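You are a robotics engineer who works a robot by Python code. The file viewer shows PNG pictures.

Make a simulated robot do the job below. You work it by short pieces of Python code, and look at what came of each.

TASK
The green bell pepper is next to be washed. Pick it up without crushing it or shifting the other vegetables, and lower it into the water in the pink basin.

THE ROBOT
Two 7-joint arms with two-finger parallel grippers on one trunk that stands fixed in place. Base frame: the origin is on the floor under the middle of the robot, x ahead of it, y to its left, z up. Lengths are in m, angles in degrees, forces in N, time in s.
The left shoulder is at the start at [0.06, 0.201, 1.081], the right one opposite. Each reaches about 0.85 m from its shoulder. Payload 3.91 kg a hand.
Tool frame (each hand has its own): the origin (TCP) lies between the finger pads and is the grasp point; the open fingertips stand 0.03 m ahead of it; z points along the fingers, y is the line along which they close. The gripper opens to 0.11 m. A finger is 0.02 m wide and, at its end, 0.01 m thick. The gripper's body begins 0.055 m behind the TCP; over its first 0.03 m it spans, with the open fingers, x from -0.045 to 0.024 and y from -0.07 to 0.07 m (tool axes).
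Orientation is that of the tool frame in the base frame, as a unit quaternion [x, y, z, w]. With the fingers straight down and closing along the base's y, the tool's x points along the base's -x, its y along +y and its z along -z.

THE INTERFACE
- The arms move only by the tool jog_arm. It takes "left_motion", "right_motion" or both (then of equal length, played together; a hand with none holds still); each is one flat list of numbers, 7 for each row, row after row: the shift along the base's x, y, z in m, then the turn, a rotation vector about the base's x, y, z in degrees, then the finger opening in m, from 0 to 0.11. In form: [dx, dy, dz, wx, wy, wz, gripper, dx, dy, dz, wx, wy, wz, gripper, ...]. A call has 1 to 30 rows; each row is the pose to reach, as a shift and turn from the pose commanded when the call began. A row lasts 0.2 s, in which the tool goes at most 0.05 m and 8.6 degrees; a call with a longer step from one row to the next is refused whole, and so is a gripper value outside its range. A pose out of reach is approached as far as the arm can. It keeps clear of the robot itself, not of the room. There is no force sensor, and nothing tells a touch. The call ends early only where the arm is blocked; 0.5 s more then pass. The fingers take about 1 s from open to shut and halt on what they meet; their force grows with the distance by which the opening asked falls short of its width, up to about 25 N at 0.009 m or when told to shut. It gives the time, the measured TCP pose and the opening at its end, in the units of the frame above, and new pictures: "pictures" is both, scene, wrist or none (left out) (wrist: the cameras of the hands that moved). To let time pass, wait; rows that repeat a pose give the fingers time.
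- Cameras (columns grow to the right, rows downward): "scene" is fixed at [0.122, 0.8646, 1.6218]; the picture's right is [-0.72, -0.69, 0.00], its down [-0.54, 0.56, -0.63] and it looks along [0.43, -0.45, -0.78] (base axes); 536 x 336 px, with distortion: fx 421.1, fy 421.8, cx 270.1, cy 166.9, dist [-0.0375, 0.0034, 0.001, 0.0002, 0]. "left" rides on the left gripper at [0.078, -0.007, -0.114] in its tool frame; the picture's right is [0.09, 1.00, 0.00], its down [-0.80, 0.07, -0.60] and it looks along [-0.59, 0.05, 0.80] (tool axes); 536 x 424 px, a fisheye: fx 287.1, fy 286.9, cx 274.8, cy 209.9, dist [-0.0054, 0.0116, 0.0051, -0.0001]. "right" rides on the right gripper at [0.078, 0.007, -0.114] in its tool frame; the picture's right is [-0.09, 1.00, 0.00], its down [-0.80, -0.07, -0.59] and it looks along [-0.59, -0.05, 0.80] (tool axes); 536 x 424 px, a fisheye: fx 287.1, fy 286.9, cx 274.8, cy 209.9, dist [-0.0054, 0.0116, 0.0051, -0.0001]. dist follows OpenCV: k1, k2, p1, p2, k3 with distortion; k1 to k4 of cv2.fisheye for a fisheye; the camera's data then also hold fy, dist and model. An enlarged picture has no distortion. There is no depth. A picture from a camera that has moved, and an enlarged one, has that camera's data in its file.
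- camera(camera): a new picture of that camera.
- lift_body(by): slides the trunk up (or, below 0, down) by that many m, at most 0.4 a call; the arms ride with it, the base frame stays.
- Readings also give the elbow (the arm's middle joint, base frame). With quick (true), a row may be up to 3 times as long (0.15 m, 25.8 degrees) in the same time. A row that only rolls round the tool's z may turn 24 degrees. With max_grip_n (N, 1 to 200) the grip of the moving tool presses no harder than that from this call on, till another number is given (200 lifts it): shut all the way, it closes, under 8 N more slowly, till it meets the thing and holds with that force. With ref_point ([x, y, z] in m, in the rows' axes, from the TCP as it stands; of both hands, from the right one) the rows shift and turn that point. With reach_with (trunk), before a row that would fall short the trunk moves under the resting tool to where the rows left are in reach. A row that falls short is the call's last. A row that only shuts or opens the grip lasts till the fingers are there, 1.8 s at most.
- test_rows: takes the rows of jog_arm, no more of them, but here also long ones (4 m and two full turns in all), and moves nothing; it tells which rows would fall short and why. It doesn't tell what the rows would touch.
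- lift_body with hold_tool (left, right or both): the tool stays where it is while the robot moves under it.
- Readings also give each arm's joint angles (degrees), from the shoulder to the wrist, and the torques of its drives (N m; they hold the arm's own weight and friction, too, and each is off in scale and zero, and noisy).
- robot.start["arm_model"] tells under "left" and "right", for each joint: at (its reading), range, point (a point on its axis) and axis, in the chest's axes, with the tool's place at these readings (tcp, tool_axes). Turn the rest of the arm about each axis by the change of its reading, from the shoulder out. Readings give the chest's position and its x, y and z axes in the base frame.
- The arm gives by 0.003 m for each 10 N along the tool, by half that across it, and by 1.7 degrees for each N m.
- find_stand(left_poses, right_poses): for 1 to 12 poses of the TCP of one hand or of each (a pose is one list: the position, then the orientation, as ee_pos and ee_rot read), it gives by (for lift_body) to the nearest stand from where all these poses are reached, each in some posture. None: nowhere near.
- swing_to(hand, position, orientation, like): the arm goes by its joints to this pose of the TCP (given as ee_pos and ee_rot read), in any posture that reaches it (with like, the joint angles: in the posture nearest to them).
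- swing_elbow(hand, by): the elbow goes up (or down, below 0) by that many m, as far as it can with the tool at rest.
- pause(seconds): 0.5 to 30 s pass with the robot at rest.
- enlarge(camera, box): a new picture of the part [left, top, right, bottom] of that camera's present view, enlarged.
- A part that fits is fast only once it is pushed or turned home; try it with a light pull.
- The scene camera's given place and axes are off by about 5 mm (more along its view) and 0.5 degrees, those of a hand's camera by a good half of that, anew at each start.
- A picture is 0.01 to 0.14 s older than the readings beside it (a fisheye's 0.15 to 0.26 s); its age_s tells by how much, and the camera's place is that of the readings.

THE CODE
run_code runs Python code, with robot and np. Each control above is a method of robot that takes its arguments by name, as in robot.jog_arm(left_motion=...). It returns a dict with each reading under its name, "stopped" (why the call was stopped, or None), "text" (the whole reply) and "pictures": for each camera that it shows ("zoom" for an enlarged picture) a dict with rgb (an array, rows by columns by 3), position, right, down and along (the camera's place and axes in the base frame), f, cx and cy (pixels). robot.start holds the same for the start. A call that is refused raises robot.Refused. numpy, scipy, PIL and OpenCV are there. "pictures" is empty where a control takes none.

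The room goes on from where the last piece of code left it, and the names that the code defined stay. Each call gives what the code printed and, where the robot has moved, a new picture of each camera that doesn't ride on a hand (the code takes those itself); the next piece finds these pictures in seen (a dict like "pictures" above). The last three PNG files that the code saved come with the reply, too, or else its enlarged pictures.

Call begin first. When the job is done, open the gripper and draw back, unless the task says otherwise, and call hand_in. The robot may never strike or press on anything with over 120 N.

Request:
begin()

```text
The code runs in /workdir/runs/start0.
time: 0.0
left_ee_pos: [0.1835, 0.5671, 1.1111]
left_ee_rot: [0.0, 1.0, 0.0, -0.001]
left_width: 0.11
left_joint angles: [58.4, -4.0, -6.3, 92.2, -9.2, 73.7, -63.6]
left_joint torques: [-1.06, -14.24, 0.74, -6.24, 0.03, 0.05, 0.02]
left_elbow: [0.0485, 0.297, 1.4069]
right_ee_pos: [0.4425, 0.0521, 1.0657]
right_ee_rot: [-0.001, 1.0, -0.001, -0.001]
right_width: 0.1099
right_joint angles: [-31.0, 41.3, 11.8, 80.9, -23.8, 73.6, 50.6]
right_joint torques: [-4.32, -13.59, 2.4, -5.61, 0.1, -0.05, 0.0]
right_elbow: [0.25, -0.1814, 1.3585]
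trunk travel left (down, up): [-0.525, 0.065]
chest position: [0.0018, 0.0009, 1.0801]
chest axes: [[1.0, 0.0004, -0.0012], [-0.0004, 1.0, -0.0012], [0.0012, 0.0012, 1.0]]
at 0 s; pictures: scene
```

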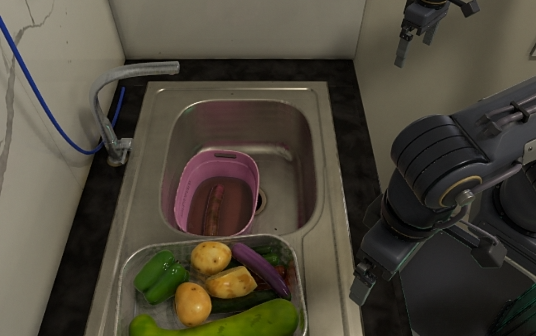

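```python
from PIL import Image
import cv2
print(robot.start.keys())
print(robot.start['arm_model'])
p=robot.start['pictures']['scene']
print({k:v for k,v in p.items() if k!='rgb'})
def save(p,name,s=2):
    Image.fromarray(p['rgb']).resize((p['rgb'].shape[1]*s,p['rgb'].shape[0]*s),Image.LANCZOS).save(name)
z=robot.enlarge(camera='scene',box=[100,130,320,336])
save(z['pictures']['zoom'],'z.png',1)
l=robot.camera(camera='left'); save(l['pictures']['left'],'l.png')
r=robot.camera(camera='right'); save(r['pictures']['right'],'r.png')
print(z['pictures']['zoom']['rgb'].shape)
```

```text
dict_keys(['stopped', 'text', 'time', 'left_ee_pos', 'left_ee_rot', 'left_width', 'left_joint angles', 'left_joint torques', 'left_elbow', 'right_ee_pos', 'right_ee_rot', 'right_width', 'right_joint angles', 'right_joint torques', 'right_elbow', 'trunk travel left (down, up)', 'chest position', 'chest axes', 'pictures', 'arm_model'])
{'left': {'at': [58.39, -4.01, -6.29, 92.2, -9.22, 73.68, -63.55], 'range': [[-129.0, 129.0], [-84.0, 118.0], [-147.0, 147.0], [2.0, 152.0], [-164.0, 164.0], [-115.0, 115.0], [-172.0, 172.0]], 'point': [[0.0588, 0.1451, -0.1507], [0.0587, 0.2001, 0.0005], [0.0548, 0.229, 0.0977], [0.0459, 0.2964, 0.3243], [0.0886, 0.3822, 0.2964], [0.1794, 0.5646, 0.2372], [0.1795, 0.5648, 0.1672]], 'axis': [[-0.0012, 0.3418, 0.9398], [-0.8515, 0.4925, -0.1802], [0.0378, -0.285, -0.9578], [-0.9036, 0.3995, -0.1545], [-0.4278, -0.8597, 0.279], [-0.8954, 0.4453, -0.0007], [-0.0015, -0.0015, 1.0]], 'slides': [False, False, False, False, False, False, False], 'tcp': [0.1797, 0.565, 0.0322], 'tool_axes': [[-1.0, 0.0, -0.0015], [0.0, 1.0, 0.0015], [0.0015, 0.0015, -1.0]]}, 'right': {'at': [-30.96, 41.31, 11.77, 80.94, -23.8, 73.56, 50.64], 'range': [[-129.0, 129.0], [-84.0, 118.0], [-147.0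, 147.0], [2.0, 152.0], [-164.0, 164.0], [-115.0, 115.0], [-172.0, 172.0]], 'point': [[0.0588, -0.1474, -0.1511], [0.0587, -0.2027, 0.0], [0.116, -0.1966, 0.0835], [0.2497, -0.1823, 0.2782], [0.3104, -0.1082, 0.2501], [0.4396, 0.0492, 0.1905], [0.4397, 0.0493, 0.1205]], 'axis': [[0.0012, 0.3441, -0.939], [-0.5148, 0.8052, 0.2944], [0.5651, 0.0604, 0.8228], [-0.6354, 0.668, 0.3873], [0.6087, 0.742, -0.2811], [-0.7731, 0.6343, 0.0], [0.0013, 0.0016, -1.0]], 'slides': [False, False, False, False, False, False, False], 'tcp': [0.4399, 0.0495, -0.0145], 'tool_axes': [[-1.0, 0.0001, -0.0013], [0.0001, 1.0, 0.0016], [0.0013, 0.0016, -1.0]]}}
{'position': array([0.122 , 0.8646, 1.6218]), 'right': array([-0.7194, -0.6946,  0.    ]), 'down': array([-0.5419,  0.5613, -0.6255]), 'along': array([ 0.4345, -0.45  , -0.7802]), 'f': 421.1, 'cx': 270.1, 'cy': 166.9, 'fy': 421.8, 'dist': array([-0.0375,  0.0034,  0.001 ,  0.0002,  0.    ]), 'model': 'radial', 'age_s': 0.105}
(332, 536, 3)
at 0 s; pictures: z.png, l.png, r.png
```

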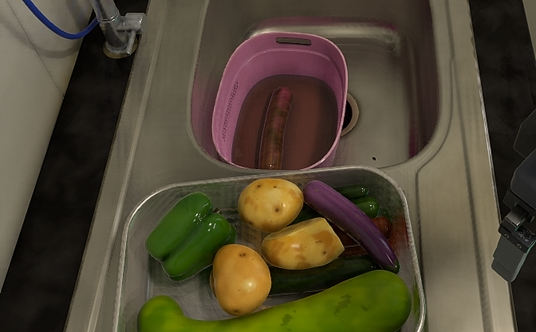

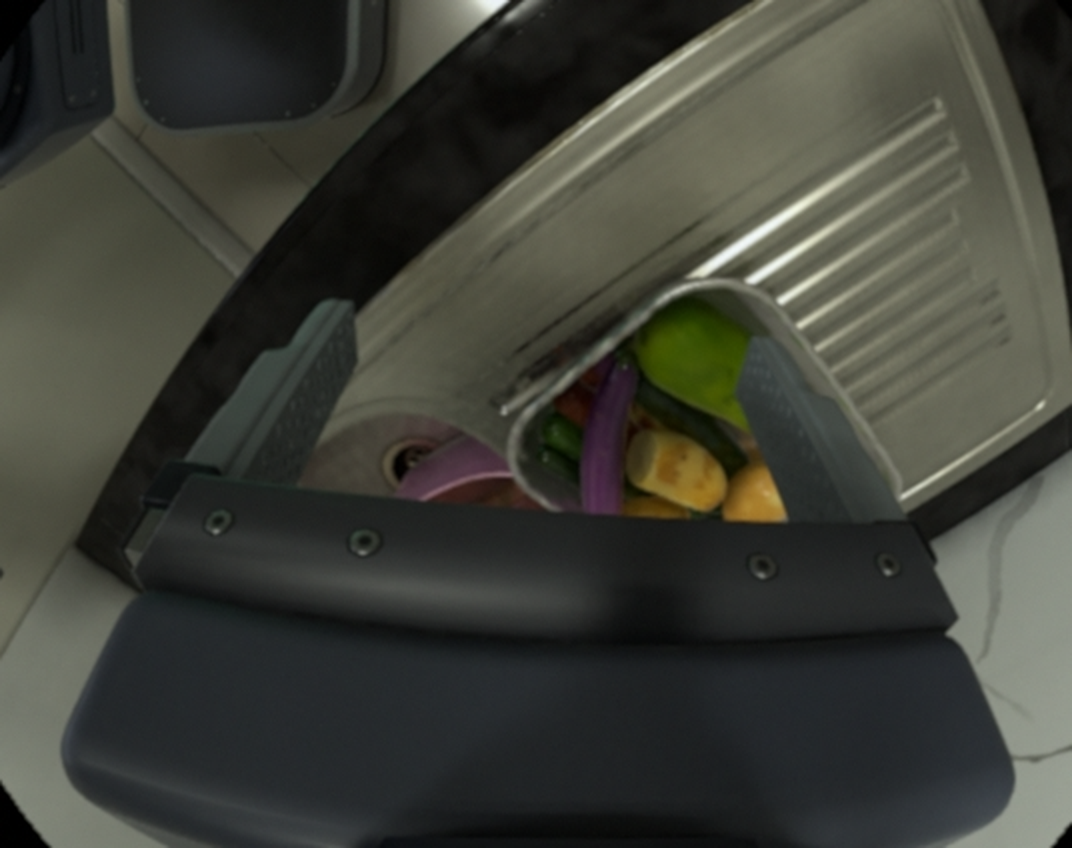

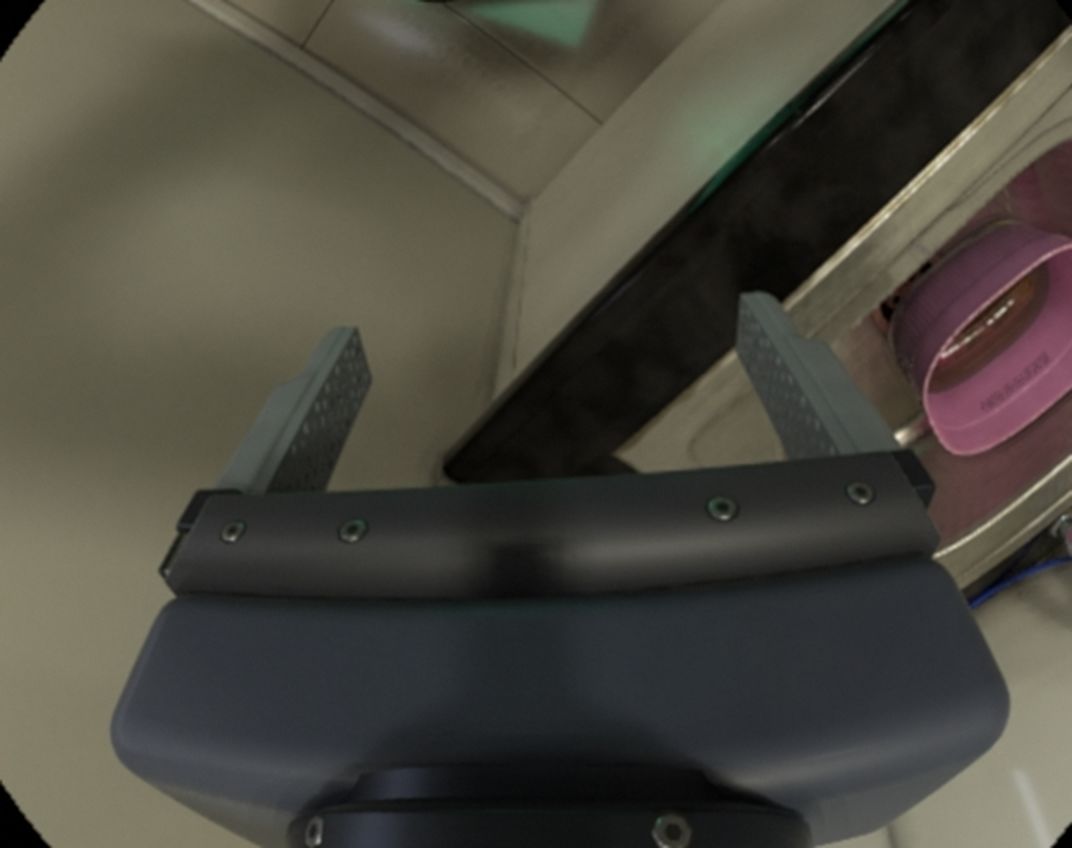

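```python
from scipy.spatial.transform import Rotation as Rot
def ray(p,u,v):
    K=np.array([[p['f'],0,p['cx']],[0,p.get('fy',p['f']),p['cy']],[0,0,1.]])
    pt=np.array([[[u,v]]],float)
    if p.get('model')=='fisheye' or (p.get('dist') is not None and len(p['dist'])==4):
        x,y=cv2.fisheye.undistortPoints(pt,K,np.array(p['dist'],float)).ravel()
    elif p.get('dist') is not None:
        x,y=cv2.undistortPoints(pt,K,np.array(p['dist'],float)).ravel()
    else:
        x,y=(u-p['cx'])/p['f'],(v-p['cy'])/p.get('fy',p['f'])
    d=x*np.array(p['right'])+y*np.array(p['down'])+np.array(p['along'])
    return np.array(p['position']),d/np.linalg.norm(d)
def proj(p,X):
    X=np.atleast_2d(X)-np.array(p['position'])
    c=np.stack([X@p['right'],X@p['down'],X@p['along']],1)
    K=np.array([[p['f'],0,p['cx']],[0,p.get('fy',p['f']),p['cy']],[0,0,1.]])
    if p.get('dist') is not None and len(p['dist'])==4:
        o=cv2.fisheye.projectPoints(c[None],np.zeros(3),np.zeros(3),K,np.array(p['dist'],float))[0]
    else:
        o=cv2.projectPoints(c,np.zeros(3),np.zeros(3),K,np.array(p['dist'],float) if p.get('dist') is not None else np.zeros(5))[0]
    return o.reshape(-1,2)
def tri(*rays):
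    A=np.zeros((3,3));b=np.zeros(3)
    for o,d in rays:
        M=np.eye(3)-np.outer(d,d);A+=M;b+=M@o
    X=np.linalg.solve(A,b)
    return X.round(4),[round(float(np.linalg.norm(np.cross(X-o,d))),4) for o,d in rays]
def atz(r,z):
    o,d=r; return (o+d*(z-o[2])/d[2]).round(4)
Z0=z['pictures']['zoom']; L0=l['pictures']['left']; R0=r['pictures']['right']; S0=p
print({k:v for k,v in Z0.items() if k!='rgb'})
print({k:v for k,v in L0.items() if k!='rgb'})
print('cut potato',tri(ray(Z0,302,244),ray(L0,675/2,470/2)))
print('eggplant tip',tri(ray(Z0,396,268),ray(L0,622/2,360/2)))
print('drain',tri(ray(Z0,343,113),ray(L0,411/2,463/2)))
for zz in [.8,.85,.9,.95]: print(zz,atz(ray(Z0,190,236),zz),atz(ray(Z0,283,100),zz))
a=robot.enlarge(camera='scene',box=[115,230,225,320]);save(a['pictures']['zoom'],'z.png',2);Z1=a['pictures']['zoom']
a=robot.enlarge(camera='scene',box=[150,135,290,250]);save(a['pictures']['zoom'],'z2.png',2);Z2=a['pictures']['zoom']
save(S0,'s.png',2)
```

```text
{'position': array([0.122 , 0.8646, 1.6218]), 'right': array([-0.7194, -0.6946,  0.    ]), 'down': array([-0.5419,  0.5613, -0.6255]), 'along': array([ 0.4345, -0.45  , -0.7802]), 'f': 672.3, 'cx': 365.2, 'cy': 59.2, 'age_s': 0.105}
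{'position': array([0.1043, 0.5616, 1.2243]), 'right': array([-8.99e-02,  9.96e-01, -4.00e-04]), 'down': array([0.8019, 0.0726, 0.5929]), 'along': array([ 0.5906,  0.053 , -0.8052]), 'f': 287.1, 'cx': 274.8, 'cy': 209.9, 'fy': 286.9, 'dist': array([-0.0054,  0.0116,  0.0051, -0.0001]), 'model': 'fisheye', 'age_s': 0.209}
cut potato (array([0.3938, 0.6874, 0.8864]), [0.0011, 0.0011])
eggplant tip (array([0.3001, 0.6302, 0.88  ]), [0.0006, 0.0006])
drain (array([0.5999, 0.4243, 0.6659]), [0.0003, 0.0003])
0.8 [0.5391 0.759  0.8   ] [0.6138 0.5321 0.8   ]
0.85 [0.5137 0.7654 0.85  ] [0.5838 0.5523 0.85  ]
0.9 [0.4883 0.7719 0.9   ] [0.5539 0.5726 0.9   ]
0.95 [0.463  0.7783 0.95  ] [0.524  0.5928 0.95  ]
at 0 s; pictures: z.png, z2.png, s.png
```

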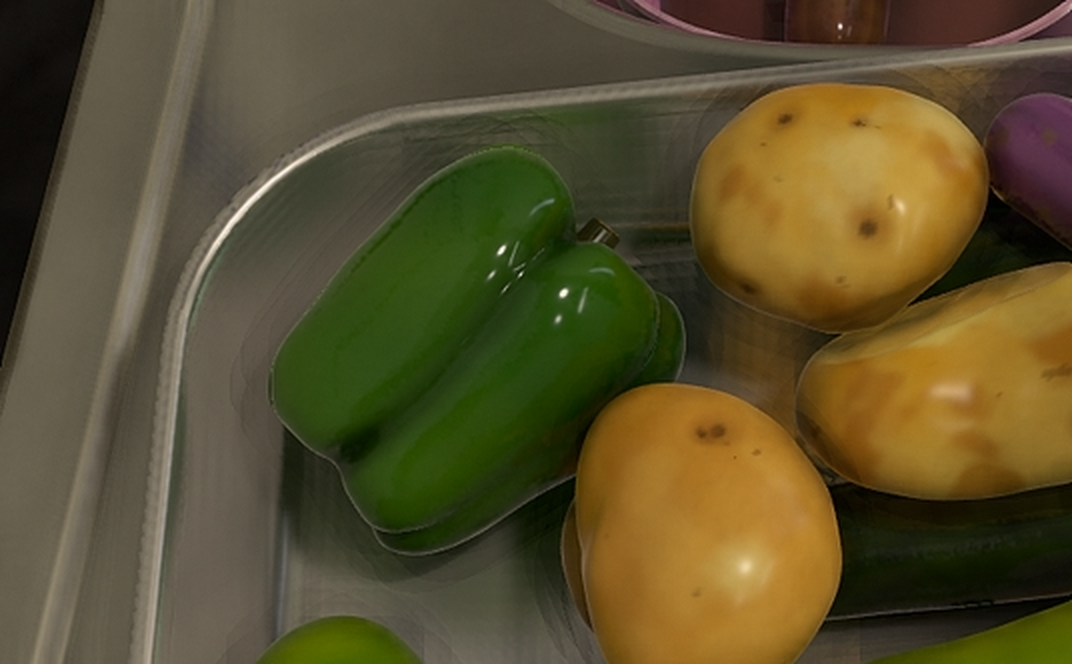

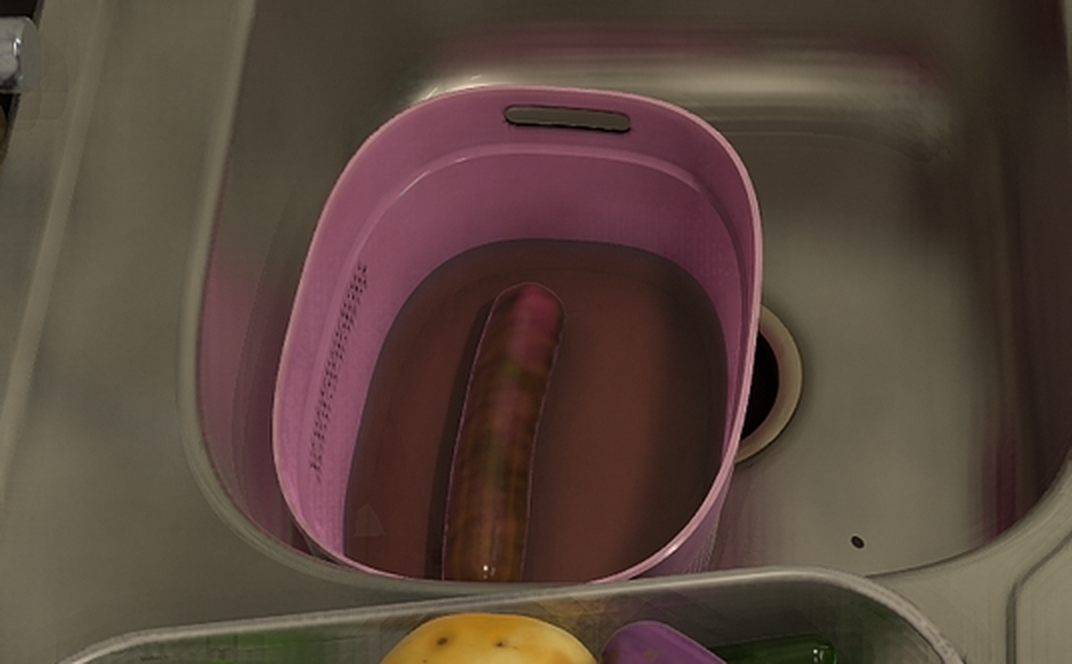

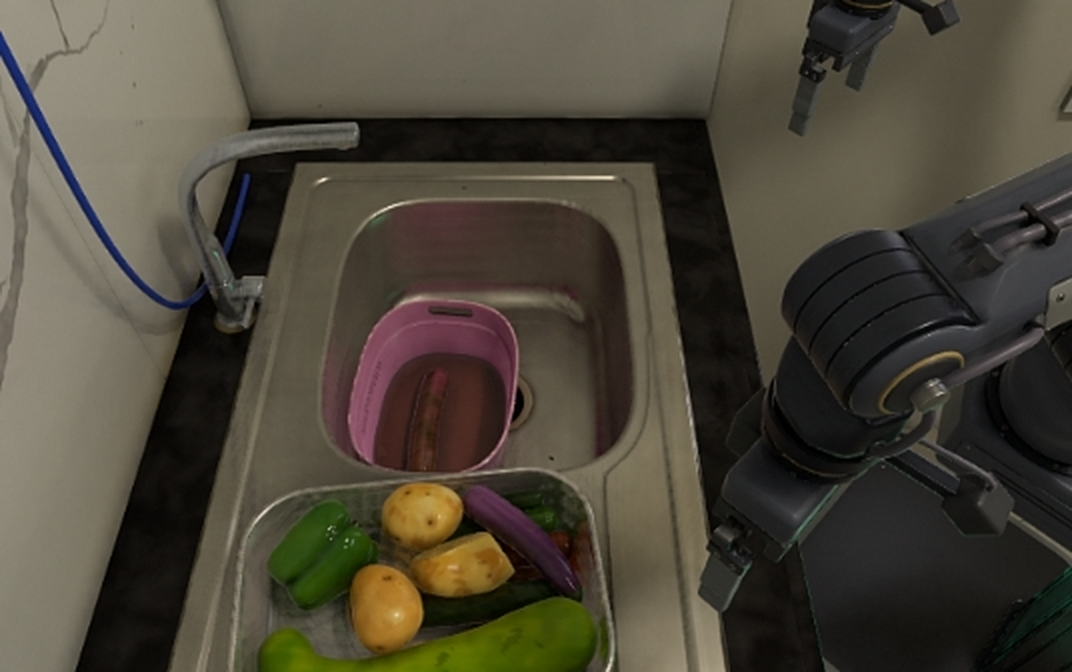

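```python
state={'last':robot.start}
def cur(hand='left'):
    s=state['last']; return np.array(s[hand+'_ee_pos']),Rot.from_quat(s[hand+'_ee_rot'])
cmd={'left':cur('left')}
def ori(yaw,tilt,tilt_az=None):
    # yaw: azimuth of the tool's x (camera side) with fingers down; then lean the fingers by tilt toward tilt_az
    a=np.radians(yaw); x=np.array([np.cos(a),np.sin(a),0]); zt=np.array([0,0,-1.]); y=np.cross(zt,x)
    R=Rot.from_matrix(np.stack([x,y,zt],1))
    b=np.radians(yaw if tilt_az is None else tilt_az); d=np.array([np.cos(b),np.sin(b),0])
    return Rot.from_rotvec(np.cross(zt,d)*np.radians(tilt))*R
def rows_to(P,R,g,step=0.03,astep=6,start=None):
    p0,R0_=start or cmd['left']
    dp=np.array(P)-p0; w=(R*R0_.inv()).as_rotvec(degrees=True)
    n=int(max(1,np.ceil(np.linalg.norm(dp)/step),np.ceil(np.linalg.norm(w)/astep)))
    return [[*(dp*k/n),*(w*k/n),g] for k in range(1,n+1)]
def flat(rows): return [float(v) for r_ in rows for v in r_]
def show(s):
    print('t',s['time'],'stopped',s['stopped'],'pos',s['left_ee_pos'],'rot',s['left_ee_rot'],'w',s['left_width']);print(' q',s['left_joint angles'],'tq',s['left_joint torques'],'elbow',s['left_elbow'],'chest',s['chest position'])
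def go(P,R,g,step=0.03,astep=6,**kw):
    rows=rows_to(P,R,g,step,astep); assert len(rows)<=30,len(rows)
    s=robot.jog_arm(left_motion=flat(rows),**kw); state['last']=s; show(s)
    p1,R1=cur()
    e=np.linalg.norm(p1-P); ea=np.degrees((R1*R.inv()).magnitude())
    print(' err',round(e,4),round(ea,2))
    if s['stopped'] or e>0.004 or ea>1.5: print(s['text'])
    cmd['left']=(p1,R1) if (s['stopped'] or e>0.004 or ea>1.5) else (np.array(P,float),R)
    return s
def test(P,R,g=0.11):
    t=robot.test_rows(left_motion=flat(rows_to(P,R,g,0.04,8))); print(t['text'])
def snap(name,cam='left'):
    p=robot.camera(camera=cam)['pictures'][cam]; save(p,name); return p
def zoom(name,box,cam='left'):
    p=robot.enlarge(camera=cam,box=[int(b) for b in box])['pictures']['zoom']; save(p,name); return p
print(ori(180,0).as_quat())
for zz in [.85]: print('tap base',atz(ray(S0,117,162),zz),'wall',atz(ray(S0,40,330),zz),atz(ray(S0,125,60),zz),atz(ray(S0,354,60),zz))
for zz in [1.0,1.05,1.1,1.15]: print('spout',atz(ray(S0,178,67),zz),atz(ray(S0,95,90),zz))
test([0.42,0.69,1.07],ori(180,10,50))
```

```text
[6.123234e-17 1.000000e+00 0.000000e+00 0.000000e+00]
tap base [0.8249 0.6621 0.85  ] wall [0.5896 0.9821 0.85  ] [1.1456 0.4263 0.85  ] [ 0.6547 -0.0452  0.85  ]
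spout [0.8327 0.4401 1.    ] [0.9035 0.6196 1.    ]
spout [0.7755 0.4743 1.05  ] [0.8407 0.6393 1.05  ]
spout [0.7184 0.5084 1.1   ] [0.7778 0.659  1.1   ]
spout [0.6612 0.5425 1.15  ] [0.715  0.6787 1.15  ]
every row is in reach
at 0 s; pictures: scene
```

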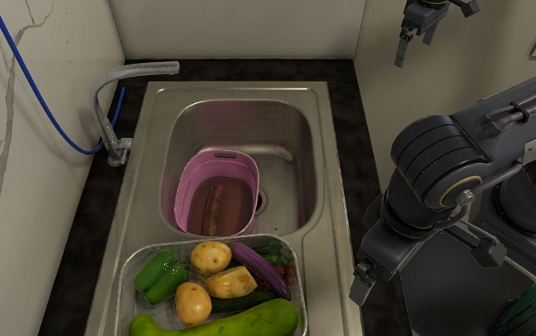

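```python
go([0.42,0.69,1.07],ori(180,10,50),0.11)
L1=snap('l.png')
print(proj(L1,[[0.5,0.77,0.87]]))
```

```text
t 3.0 stopped None pos [0.417, 0.6885, 1.069] rot [0.0, 0.996, 0.065, 0.058] w 0.11
 q [46.9, 33.5, -1.8, 46.1, -12.1, 75.1, -48.8] tq [-5.23, -25.79, 0.76, -6.85, -0.05, -0.03, 0.08] elbow [0.187, 0.4246, 1.301] chest [0.0019, 0.001, 1.0808]
 err 0.0035 0.3
[[312.43550572 143.74841389]]
at 3 s; pictures: scene, l.png
```

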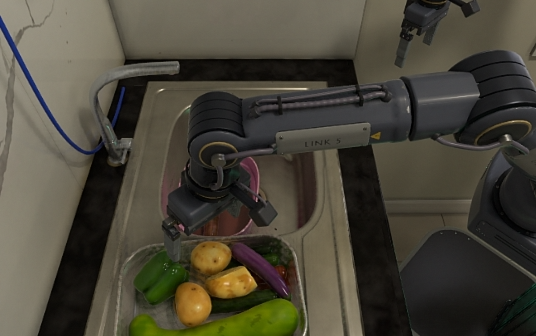

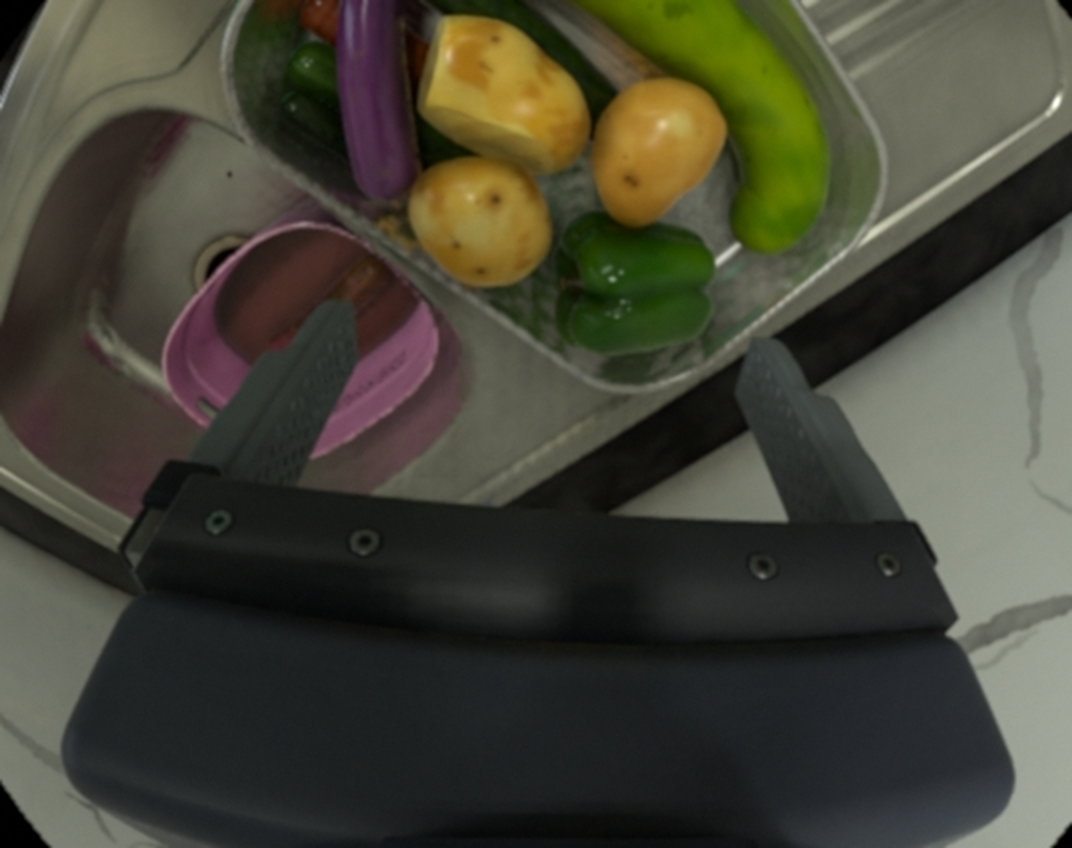

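```python
E1=zoom('e1.png',[190,20,450,210])
E1b=zoom('e1b.png',[60,80,260,240])
test([0.44,0.72,1.04],ori(135,20,60))
test([0.46,0.72,1.02],ori(90,25,70))
```

```text
every row is in reach
every row is in reach
at 3 s; pictures: scene, e1.png, e1b.png
```

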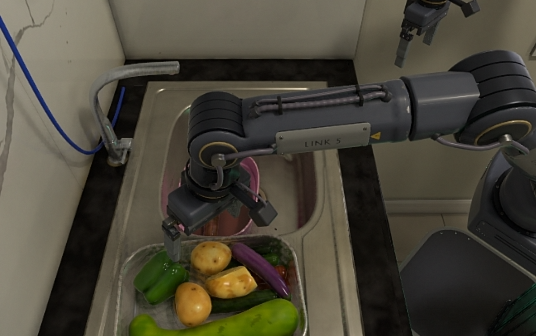

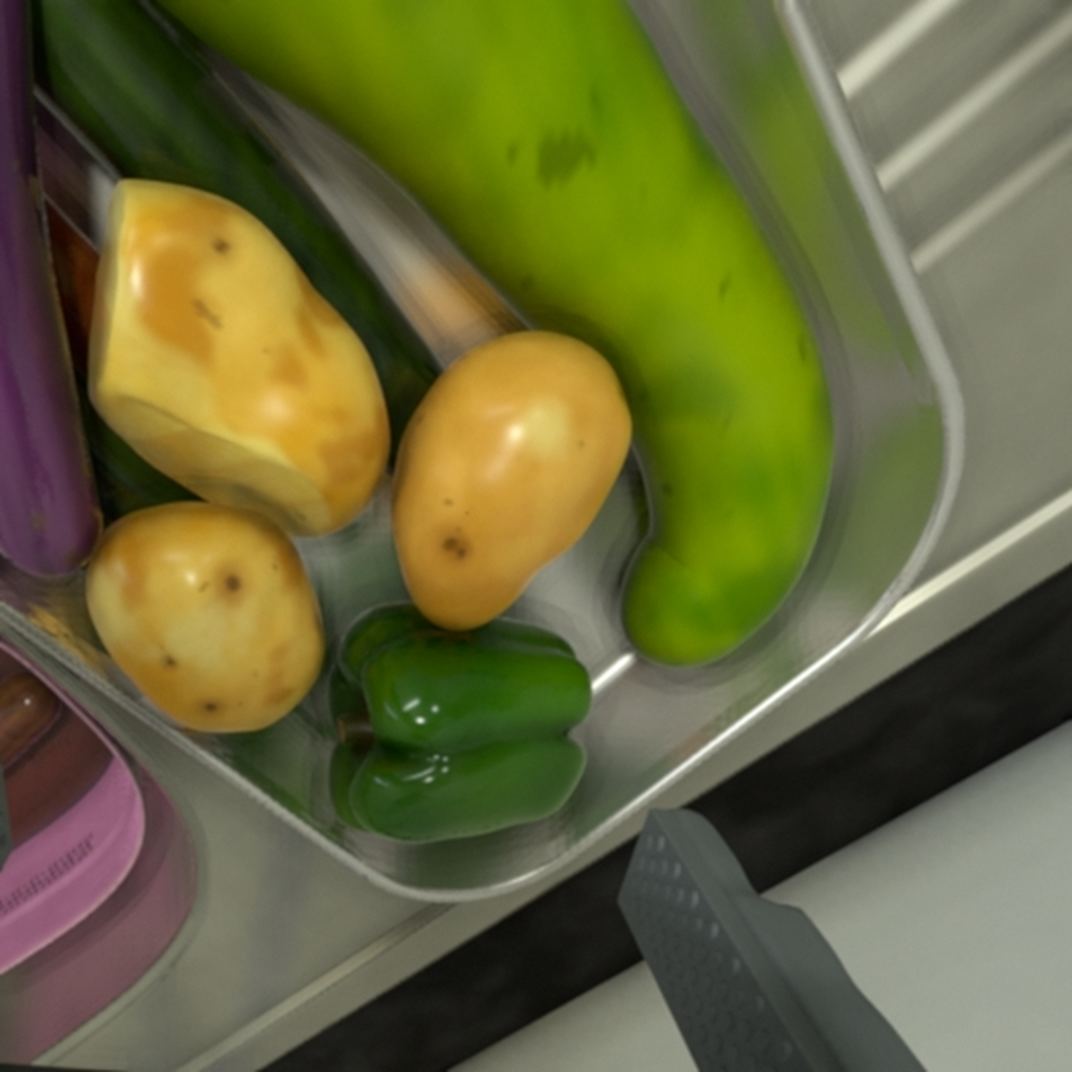

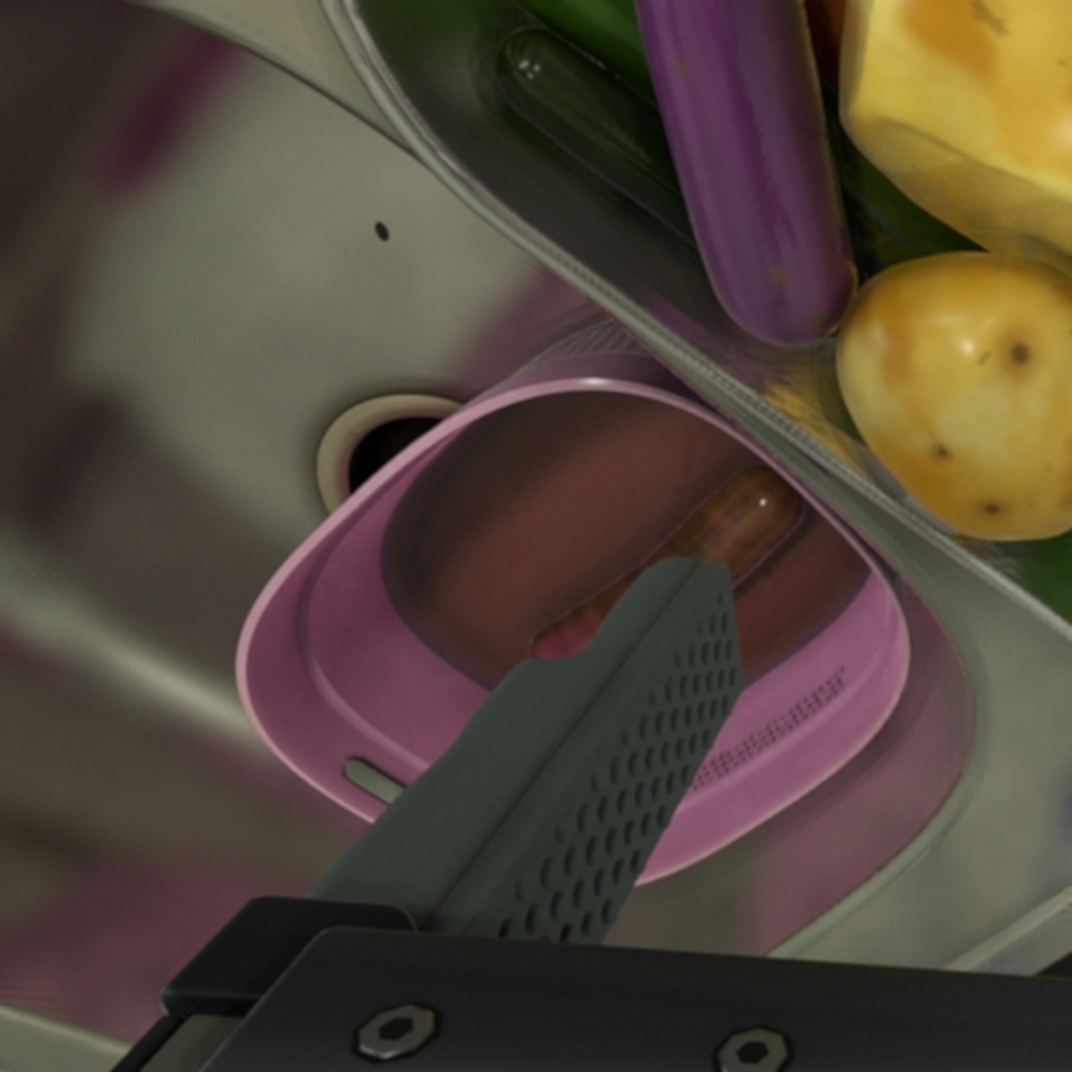

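```python
go([0.47,0.73,1.03],ori(90,25,70),0.11)
L2=snap('l.png')
print(proj(L2,[[0.5,0.77,0.87]]))
c=proj(L2,[[0.49,0.76,0.87]])[0]
E2=zoom('e2.png',[c[0]-100,c[1]-100,c[0]+100,c[1]+100])
```

```text
t 6.8 stopped None pos [0.4688, 0.7308, 1.0308] rot [0.691, 0.691, 0.194, -0.091] w 0.11
 q [46.9, 40.4, 5.8, 45.2, -31.7, 59.3, -127.6] tq [-5.57, -29.09, 1.14, -6.33, -0.19, -0.36, 0.08] elbow [0.2092, 0.4392, 1.2679] chest [0.0022, 0.001, 1.0808]
 err 0.0016 0.27
[[279.77129072 132.5283171 ]]
at 7 s; pictures: scene, l.png, e2.png
```

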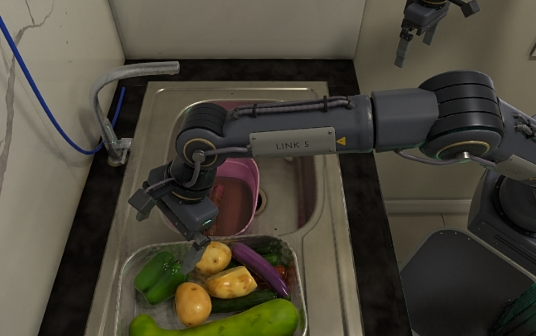

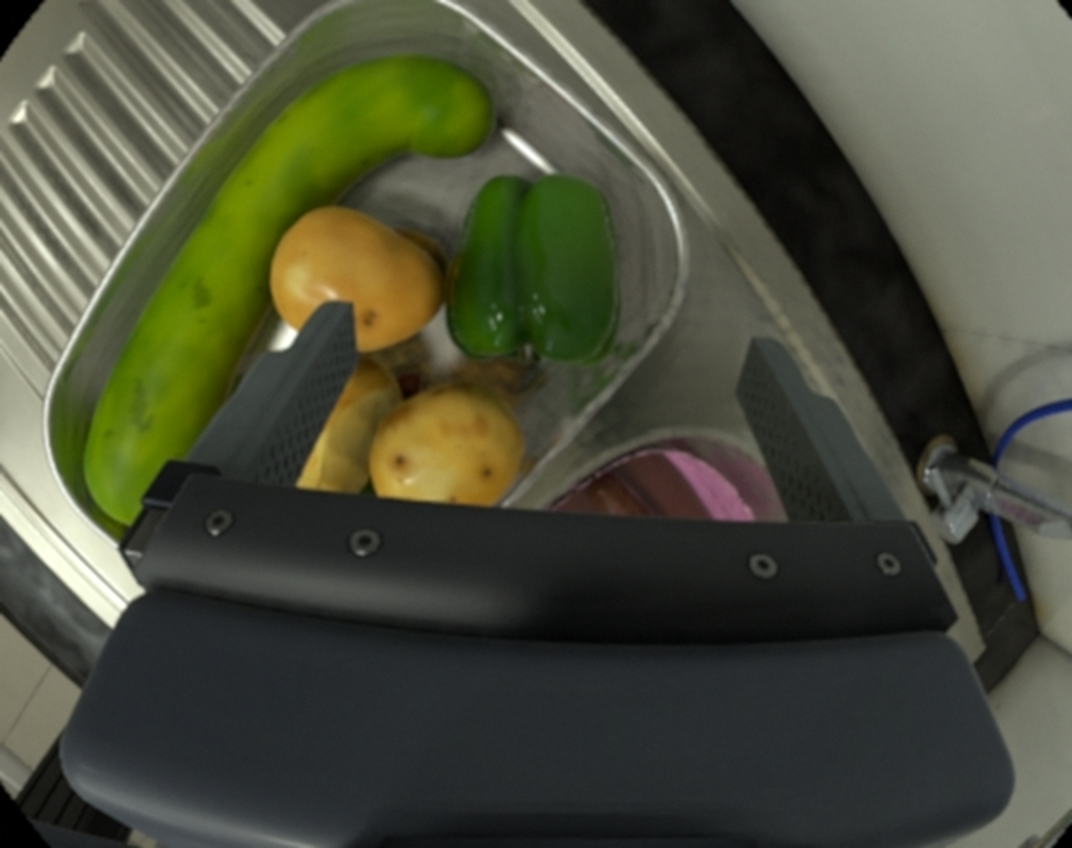

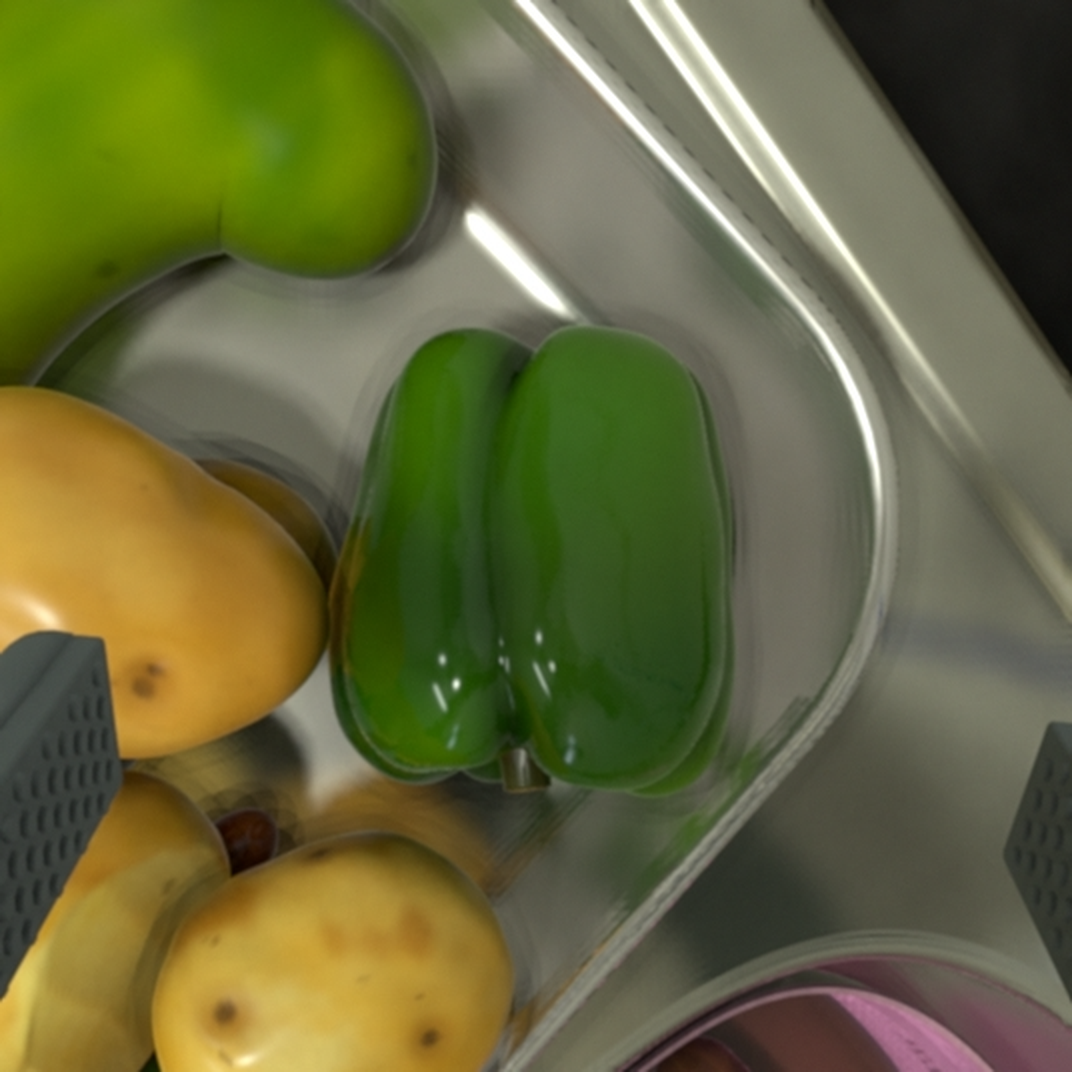

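```python
def r2(p,u,v): return ray(p,(u+.5)/2-.5,(v+.5)/2-.5)
pts={'p1eye':[(455,546),(147,682),(711,432)],'p2A':[(231,582),(224,1013),(868,228)],'p2B':[(210,707),(430,1038),(785,119)],'stem':[(342,730),(525,790),(607,230)]}
for k,v in pts.items():
    print(k,tri(r2(E1,*v[0]),r2(E2,*v[1])),tri(r2(E1,*v[0]),r2(E2,*v[1]),r2(Z1,*v[2])))
print(E1['position'],E2['position'])
for nm,(u,v) in {'left':(330,640),'right':(735,560),'top':(580,325),'topl':(460,328),'botl':(420,783),'botr':(640,795)}.items():
    print(nm,[atz(r2(E2,u,v),zz) for zz in (0.85,0.87)])
```

```text
p1eye (array([0.4111, 0.7438, 0.9251]), [0.001, 0.001]) (array([0.413 , 0.7456, 0.927 ]), [0.0032, 0.0026, 0.0052])
p2A (array([0.4238, 0.6832, 0.9251]), [0.0005, 0.0005]) (array([0.4252, 0.6856, 0.9287]), [0.0037, 0.0017, 0.0051])
p2B (array([0.4621, 0.678 , 0.9247]), [0.0005, 0.0005]) (array([0.4634, 0.6801, 0.927 ]), [0.0032, 0.0021, 0.005])
stem (array([0.4815, 0.7237, 0.9027]), [0.0009, 0.0009]) (array([0.4839, 0.7256, 0.9023]), [0.0026, 0.0032, 0.0053])
[0.3275 0.6693 1.1714] [0.4435 0.7582 1.1618]
left [array([0.4427, 0.7495, 0.85  ]), array([0.4427, 0.7501, 0.87  ])]
right [array([0.5387, 0.773 , 0.85  ]), array([0.5326, 0.7721, 0.87  ])]
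top [array([0.4979, 0.8223, 0.85  ]), array([0.4944, 0.8181, 0.87  ])]
topl [array([0.4707, 0.8193, 0.85  ]), array([0.4689, 0.8154, 0.87  ])]
botl [array([0.4643, 0.7168, 0.85  ]), array([0.463 , 0.7194, 0.87  ])]
botr [array([0.5189, 0.7153, 0.85  ]), array([0.5141, 0.7181, 0.87  ])]
at 7 s; pictures: none, as the robot has not moved
```

```python
def campos(P,R): return (np.array(P)+R.apply([0.078,-0.007,-0.114])).round(3)
V=[([0.48,0.80,1.01],ori(90,40,65)),([0.41,0.82,1.01],ori(120,35,70)),([0.54,0.72,1.02],ori(60,35,50)),([0.46,0.70,1.01],ori(180,15,20))]
for P,R in V:
    print(campos(P,R)); test(P,R)
```

```text
[0.435 0.797 1.141]
every row is in reach
[0.34  0.815 1.129]
every row is in reach
[0.522 0.73  1.157]
every row is in reach
[0.357 0.684 1.101]
every row is in reach
at 7 s; pictures: scene
```

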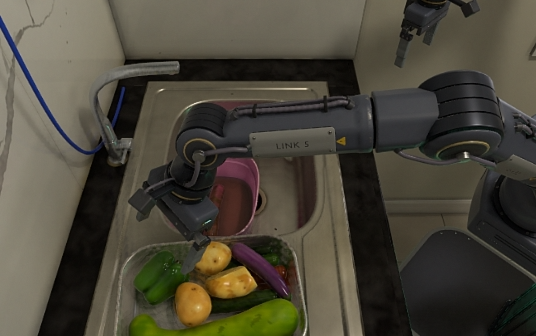

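```python
EE=[];LL=[]
for i,(P,R) in enumerate([V[1],V[0],V[2]]):
    go(P,R,0.11)
    robot.pause(seconds=0.5)
    L=robot.camera(camera='left')['pictures']['left']; LL.append(L)
    c=proj(L,[[0.475,0.76,0.9]])[0]; print(c)
    EE.append(zoom(f'e{3+i}.png',[c[0]-120,max(0,c[1]-120),c[0]+120,max(0,c[1]-120)+240]))
E3,E4,E5=EE
```

```text
t 8.4 stopped None pos [0.4084, 0.8205, 1.0094] rot [0.477, 0.828, 0.292, -0.05] w 0.11
 q [56.1, 42.2, 1.9, 44.5, -25.9, 44.1, -107.0] tq [-4.4, -29.74, 0.8, -7.22, -0.23, -0.43, -0.02] elbow [0.1863, 0.4634, 1.2525] chest [0.002, 0.0012, 1.0808]
 err 0.0018 0.59
[246.79314184 262.89061007]
t 10.3 stopped None pos [0.4772, 0.8, 1.0115] rot [0.666, 0.665, 0.318, -0.117] w 0.11
 q [50.6, 45.3, 3.8, 42.9, -34.4, 40.2, -126.8] tq [-4.84, -29.29, 1.36, -7.21, -0.1, -0.47, -0.01] elbow [0.2117, 0.4584, 1.2415] chest [0.0021, 0.0011, 1.0808]
 err 0.0032 0.43
[230.48303092 250.29112007]
t 12.2 stopped None pos [0.5396, 0.7194, 1.0201] rot [0.827, 0.476, 0.282, -0.101] w 0.11
 q [47.4, 43.0, 12.5, 47.4, -35.3, 44.3, -151.2] tq [-5.35, -29.72, 2.37, -6.1, -0.05, -0.55, 0.07] elbow [0.2164, 0.4459, 1.2542] chest [0.0023, 0.001, 1.0808]
 err 0.0007 0.27
[170.19082718 192.35368317]
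at 13 s; pictures: scene, e3.png, e4.png, e5.png
```

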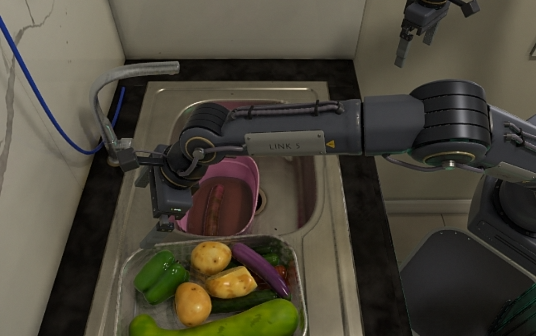

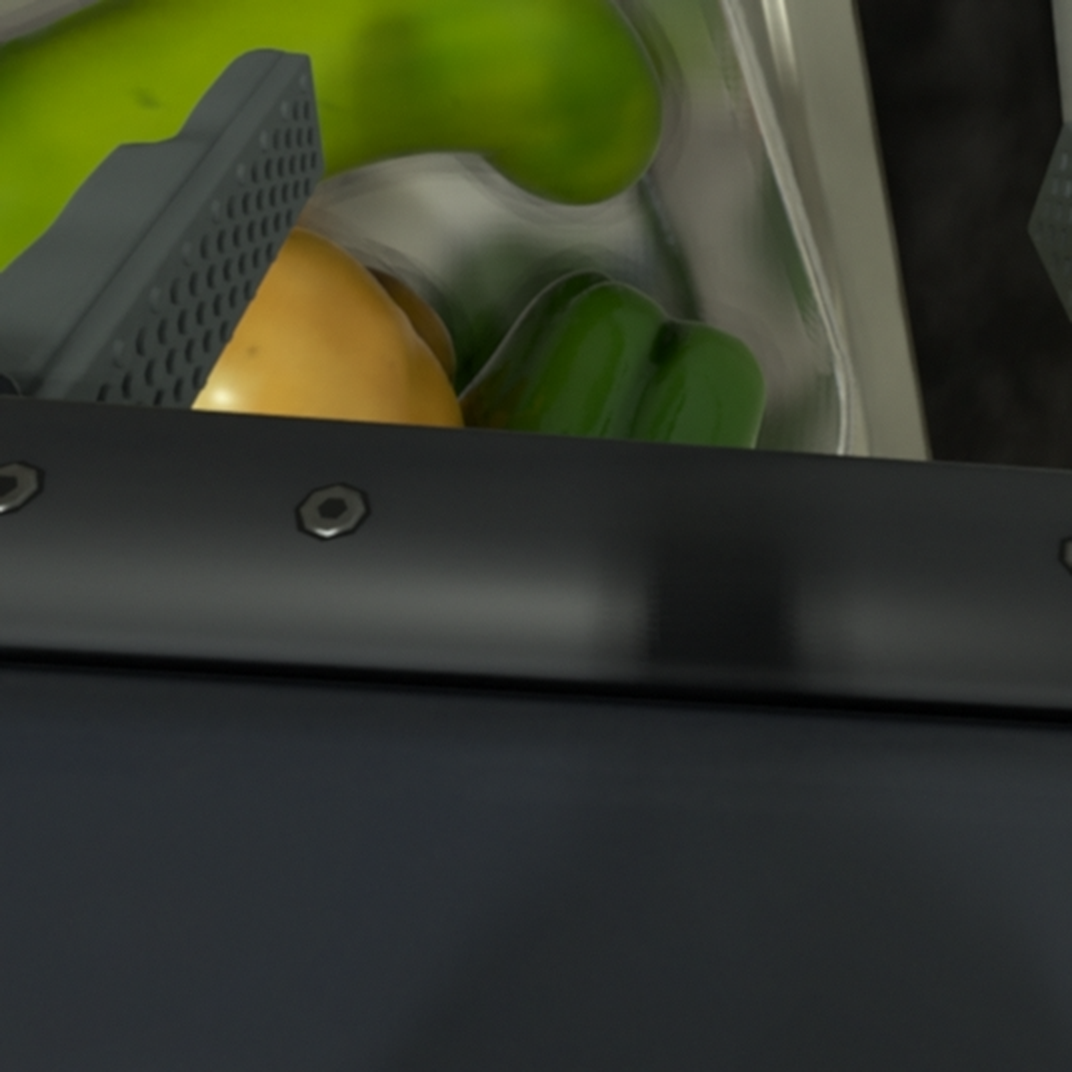

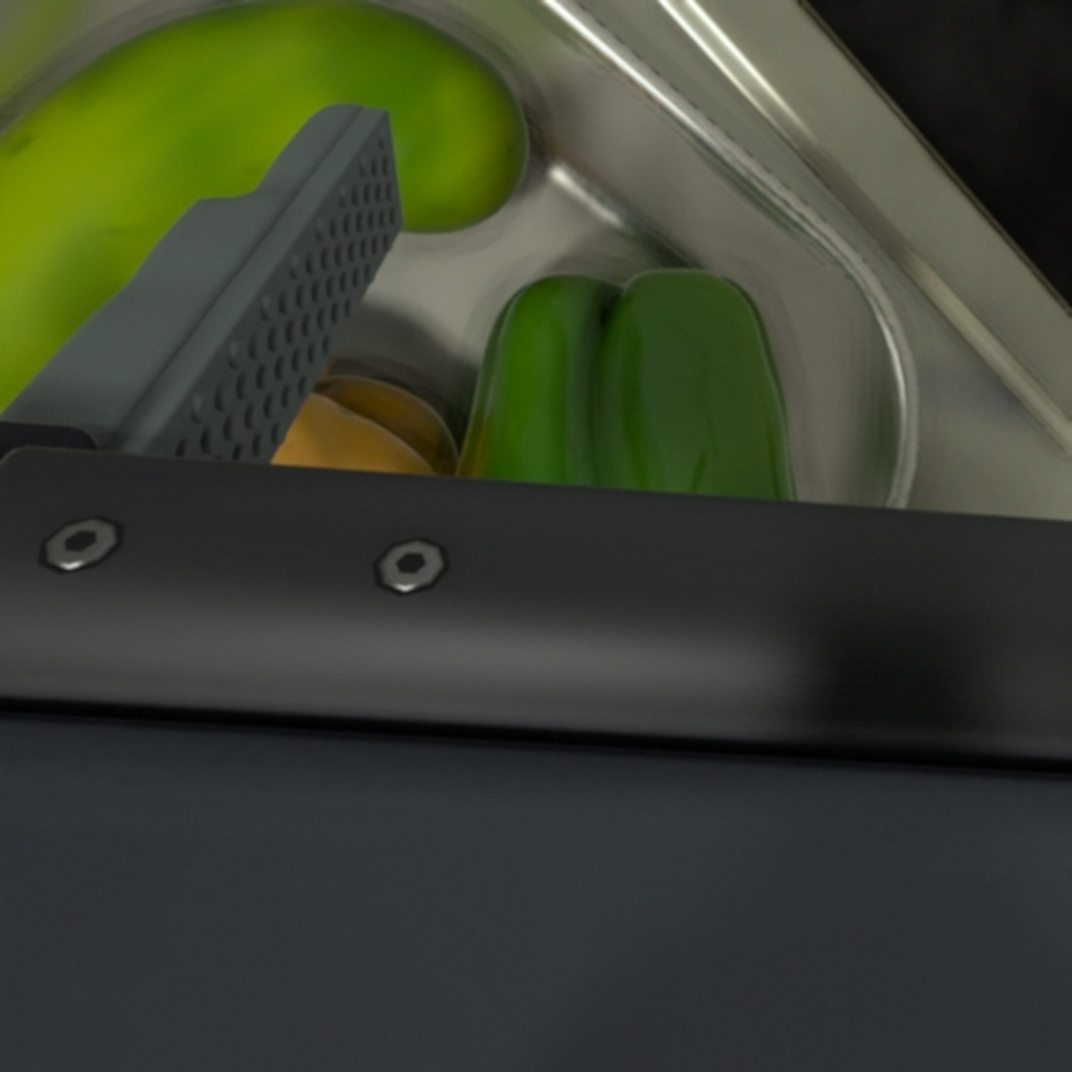

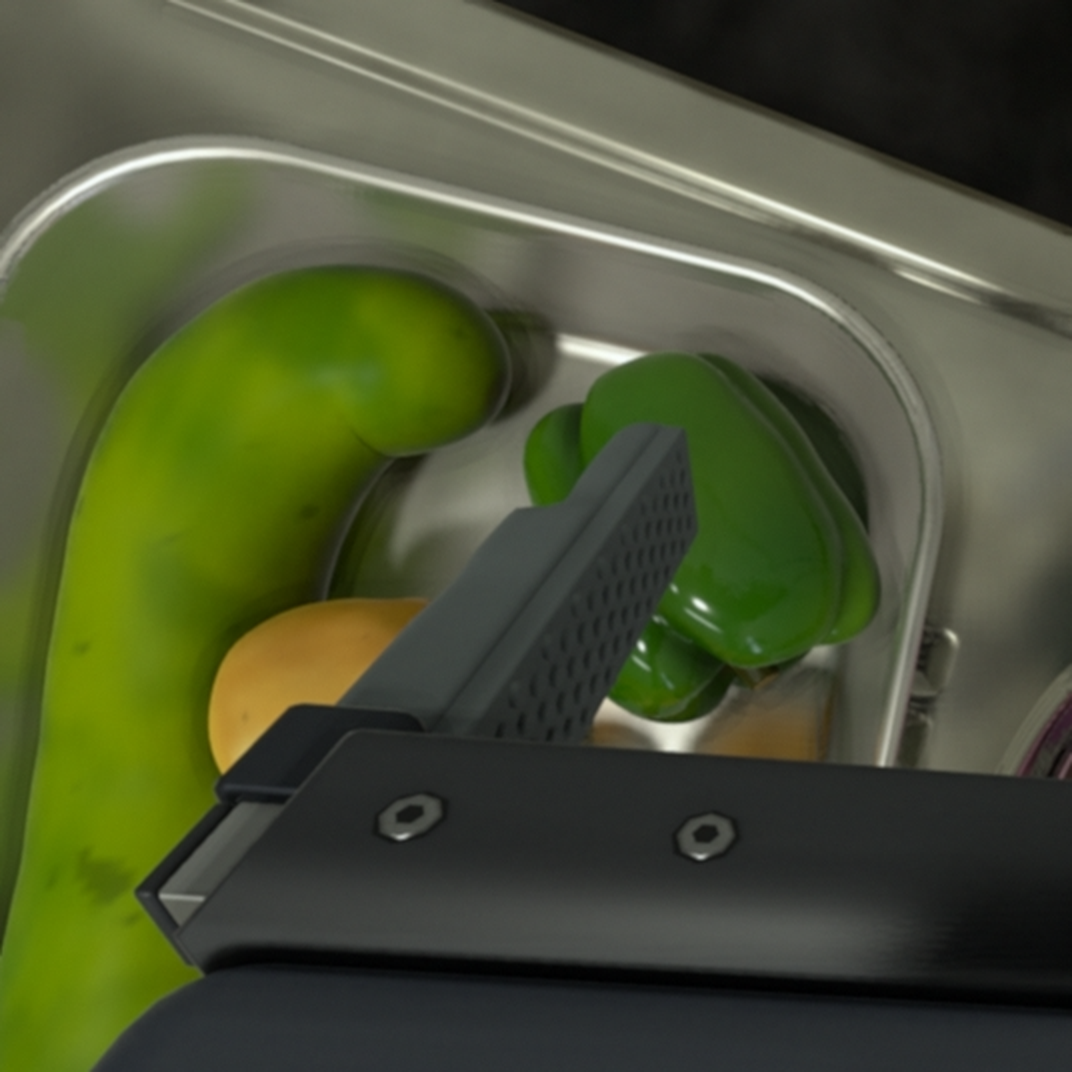

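```python
rimE1=[(0,605),(100,675),(200,750),(300,833),(380,880),(450,897),(520,880),(600,835),(750,725),(880,610),(940,520),(955,420),(920,310),(850,150)]
rimE2=[(525,0),(620,100),(720,205),(800,295),(855,385),(885,490),(875,600),(830,700),(750,795),(650,905),(560,1010)]
rimE5=[(5,265),(60,200),(140,158),(220,148),(330,168),(500,207),(700,260),(800,290),(880,350),(925,440),(932,530),(915,630),(890,750)]
rimZ1=[(145,660),(160,480),(175,330),(210,245),(280,170),(380,118),(520,98),(700,80),(900,62)]
def curve(p,pp,zz): return np.array([atz(r2(p,*q),zz)[:2] for q in pp])
def dcurve(A,B):
    out=[]
    for a in A:
        best=9
        for b0,b1 in zip(B[:-1],B[1:]):
            t=np.clip((a-b0)@(b1-b0)/((b1-b0)@(b1-b0)),0,1); best=min(best,np.linalg.norm(a-b0-t*(b1-b0)))
        out.append(best)
    return np.array(out)
for zz in np.arange(0.86,0.95,0.01):
    c1,c2,c5,cz=curve(E1,rimE1,zz),curve(E2,rimE2,zz),curve(E5,rimE5,zz),curve(Z1,rimZ1,zz)
    print(round(zz,3),dcurve(c2,c1).mean().round(4),dcurve(c5[2:],c1).mean().round(4),dcurve(cz[:-1],c1).mean().round(4))
def ortho(p,zz,x0=0.36,x1=0.60,y0=0.64,y1=0.88,res=0.00025):
    xs=np.arange(x0,x1,res); ys=np.arange(y1,y0,-res)
    X,Y=np.meshgrid(xs,ys); uv=proj(p,np.stack([X.ravel(),Y.ravel(),np.full(X.size,zz)],1)).astype(np.float32)
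    im=cv2.remap(p['rgb'],uv[:,0].reshape(X.shape),uv[:,1].reshape(X.shape),cv2.INTER_CUBIC)
    im=np.ascontiguousarray(im)
    for x in np.arange(np.ceil(x0*50)/50,x1,0.02):
        u=int((x-x0)/res); cv2.line(im,(u,0),(u,im.shape[0]),(255,255,255),1); cv2.putText(im,f'{x:.2f}',(u+2,14),0,0.45,(255,255,0),1)
    for y in np.arange(np.ceil(y0*50)/50,y1,0.02):
        v=int((y1-y)/res); cv2.line(im,(0,v),(im.shape[1],v),(255,255,255),1); cv2.putText(im,f'{y:.2f}',(2,v-2),0,0.45,(255,255,0),1)
    return im
Image.fromarray(ortho(E2,0.905)).save('o2.png');Image.fromarray(ortho(E1,0.905)).save('o1.png');Image.fromarray(ortho(E5,0.905)).save('o5.png')
```

```text
0.86 0.0173 0.0247 0.0126
0.87 0.0139 0.0199 0.0097
0.88 0.0104 0.015 0.0067
0.89 0.0068 0.0099 0.0047
0.9 0.0034 0.0045 0.0045
0.91 0.0018 0.0027 0.0071
0.92 0.0042 0.0067 0.0102
0.93 0.008 0.0127 0.0134
0.94 0.0118 0.0188 0.0168
at 13 s; pictures: o2.png, o1.png, o5.png
```

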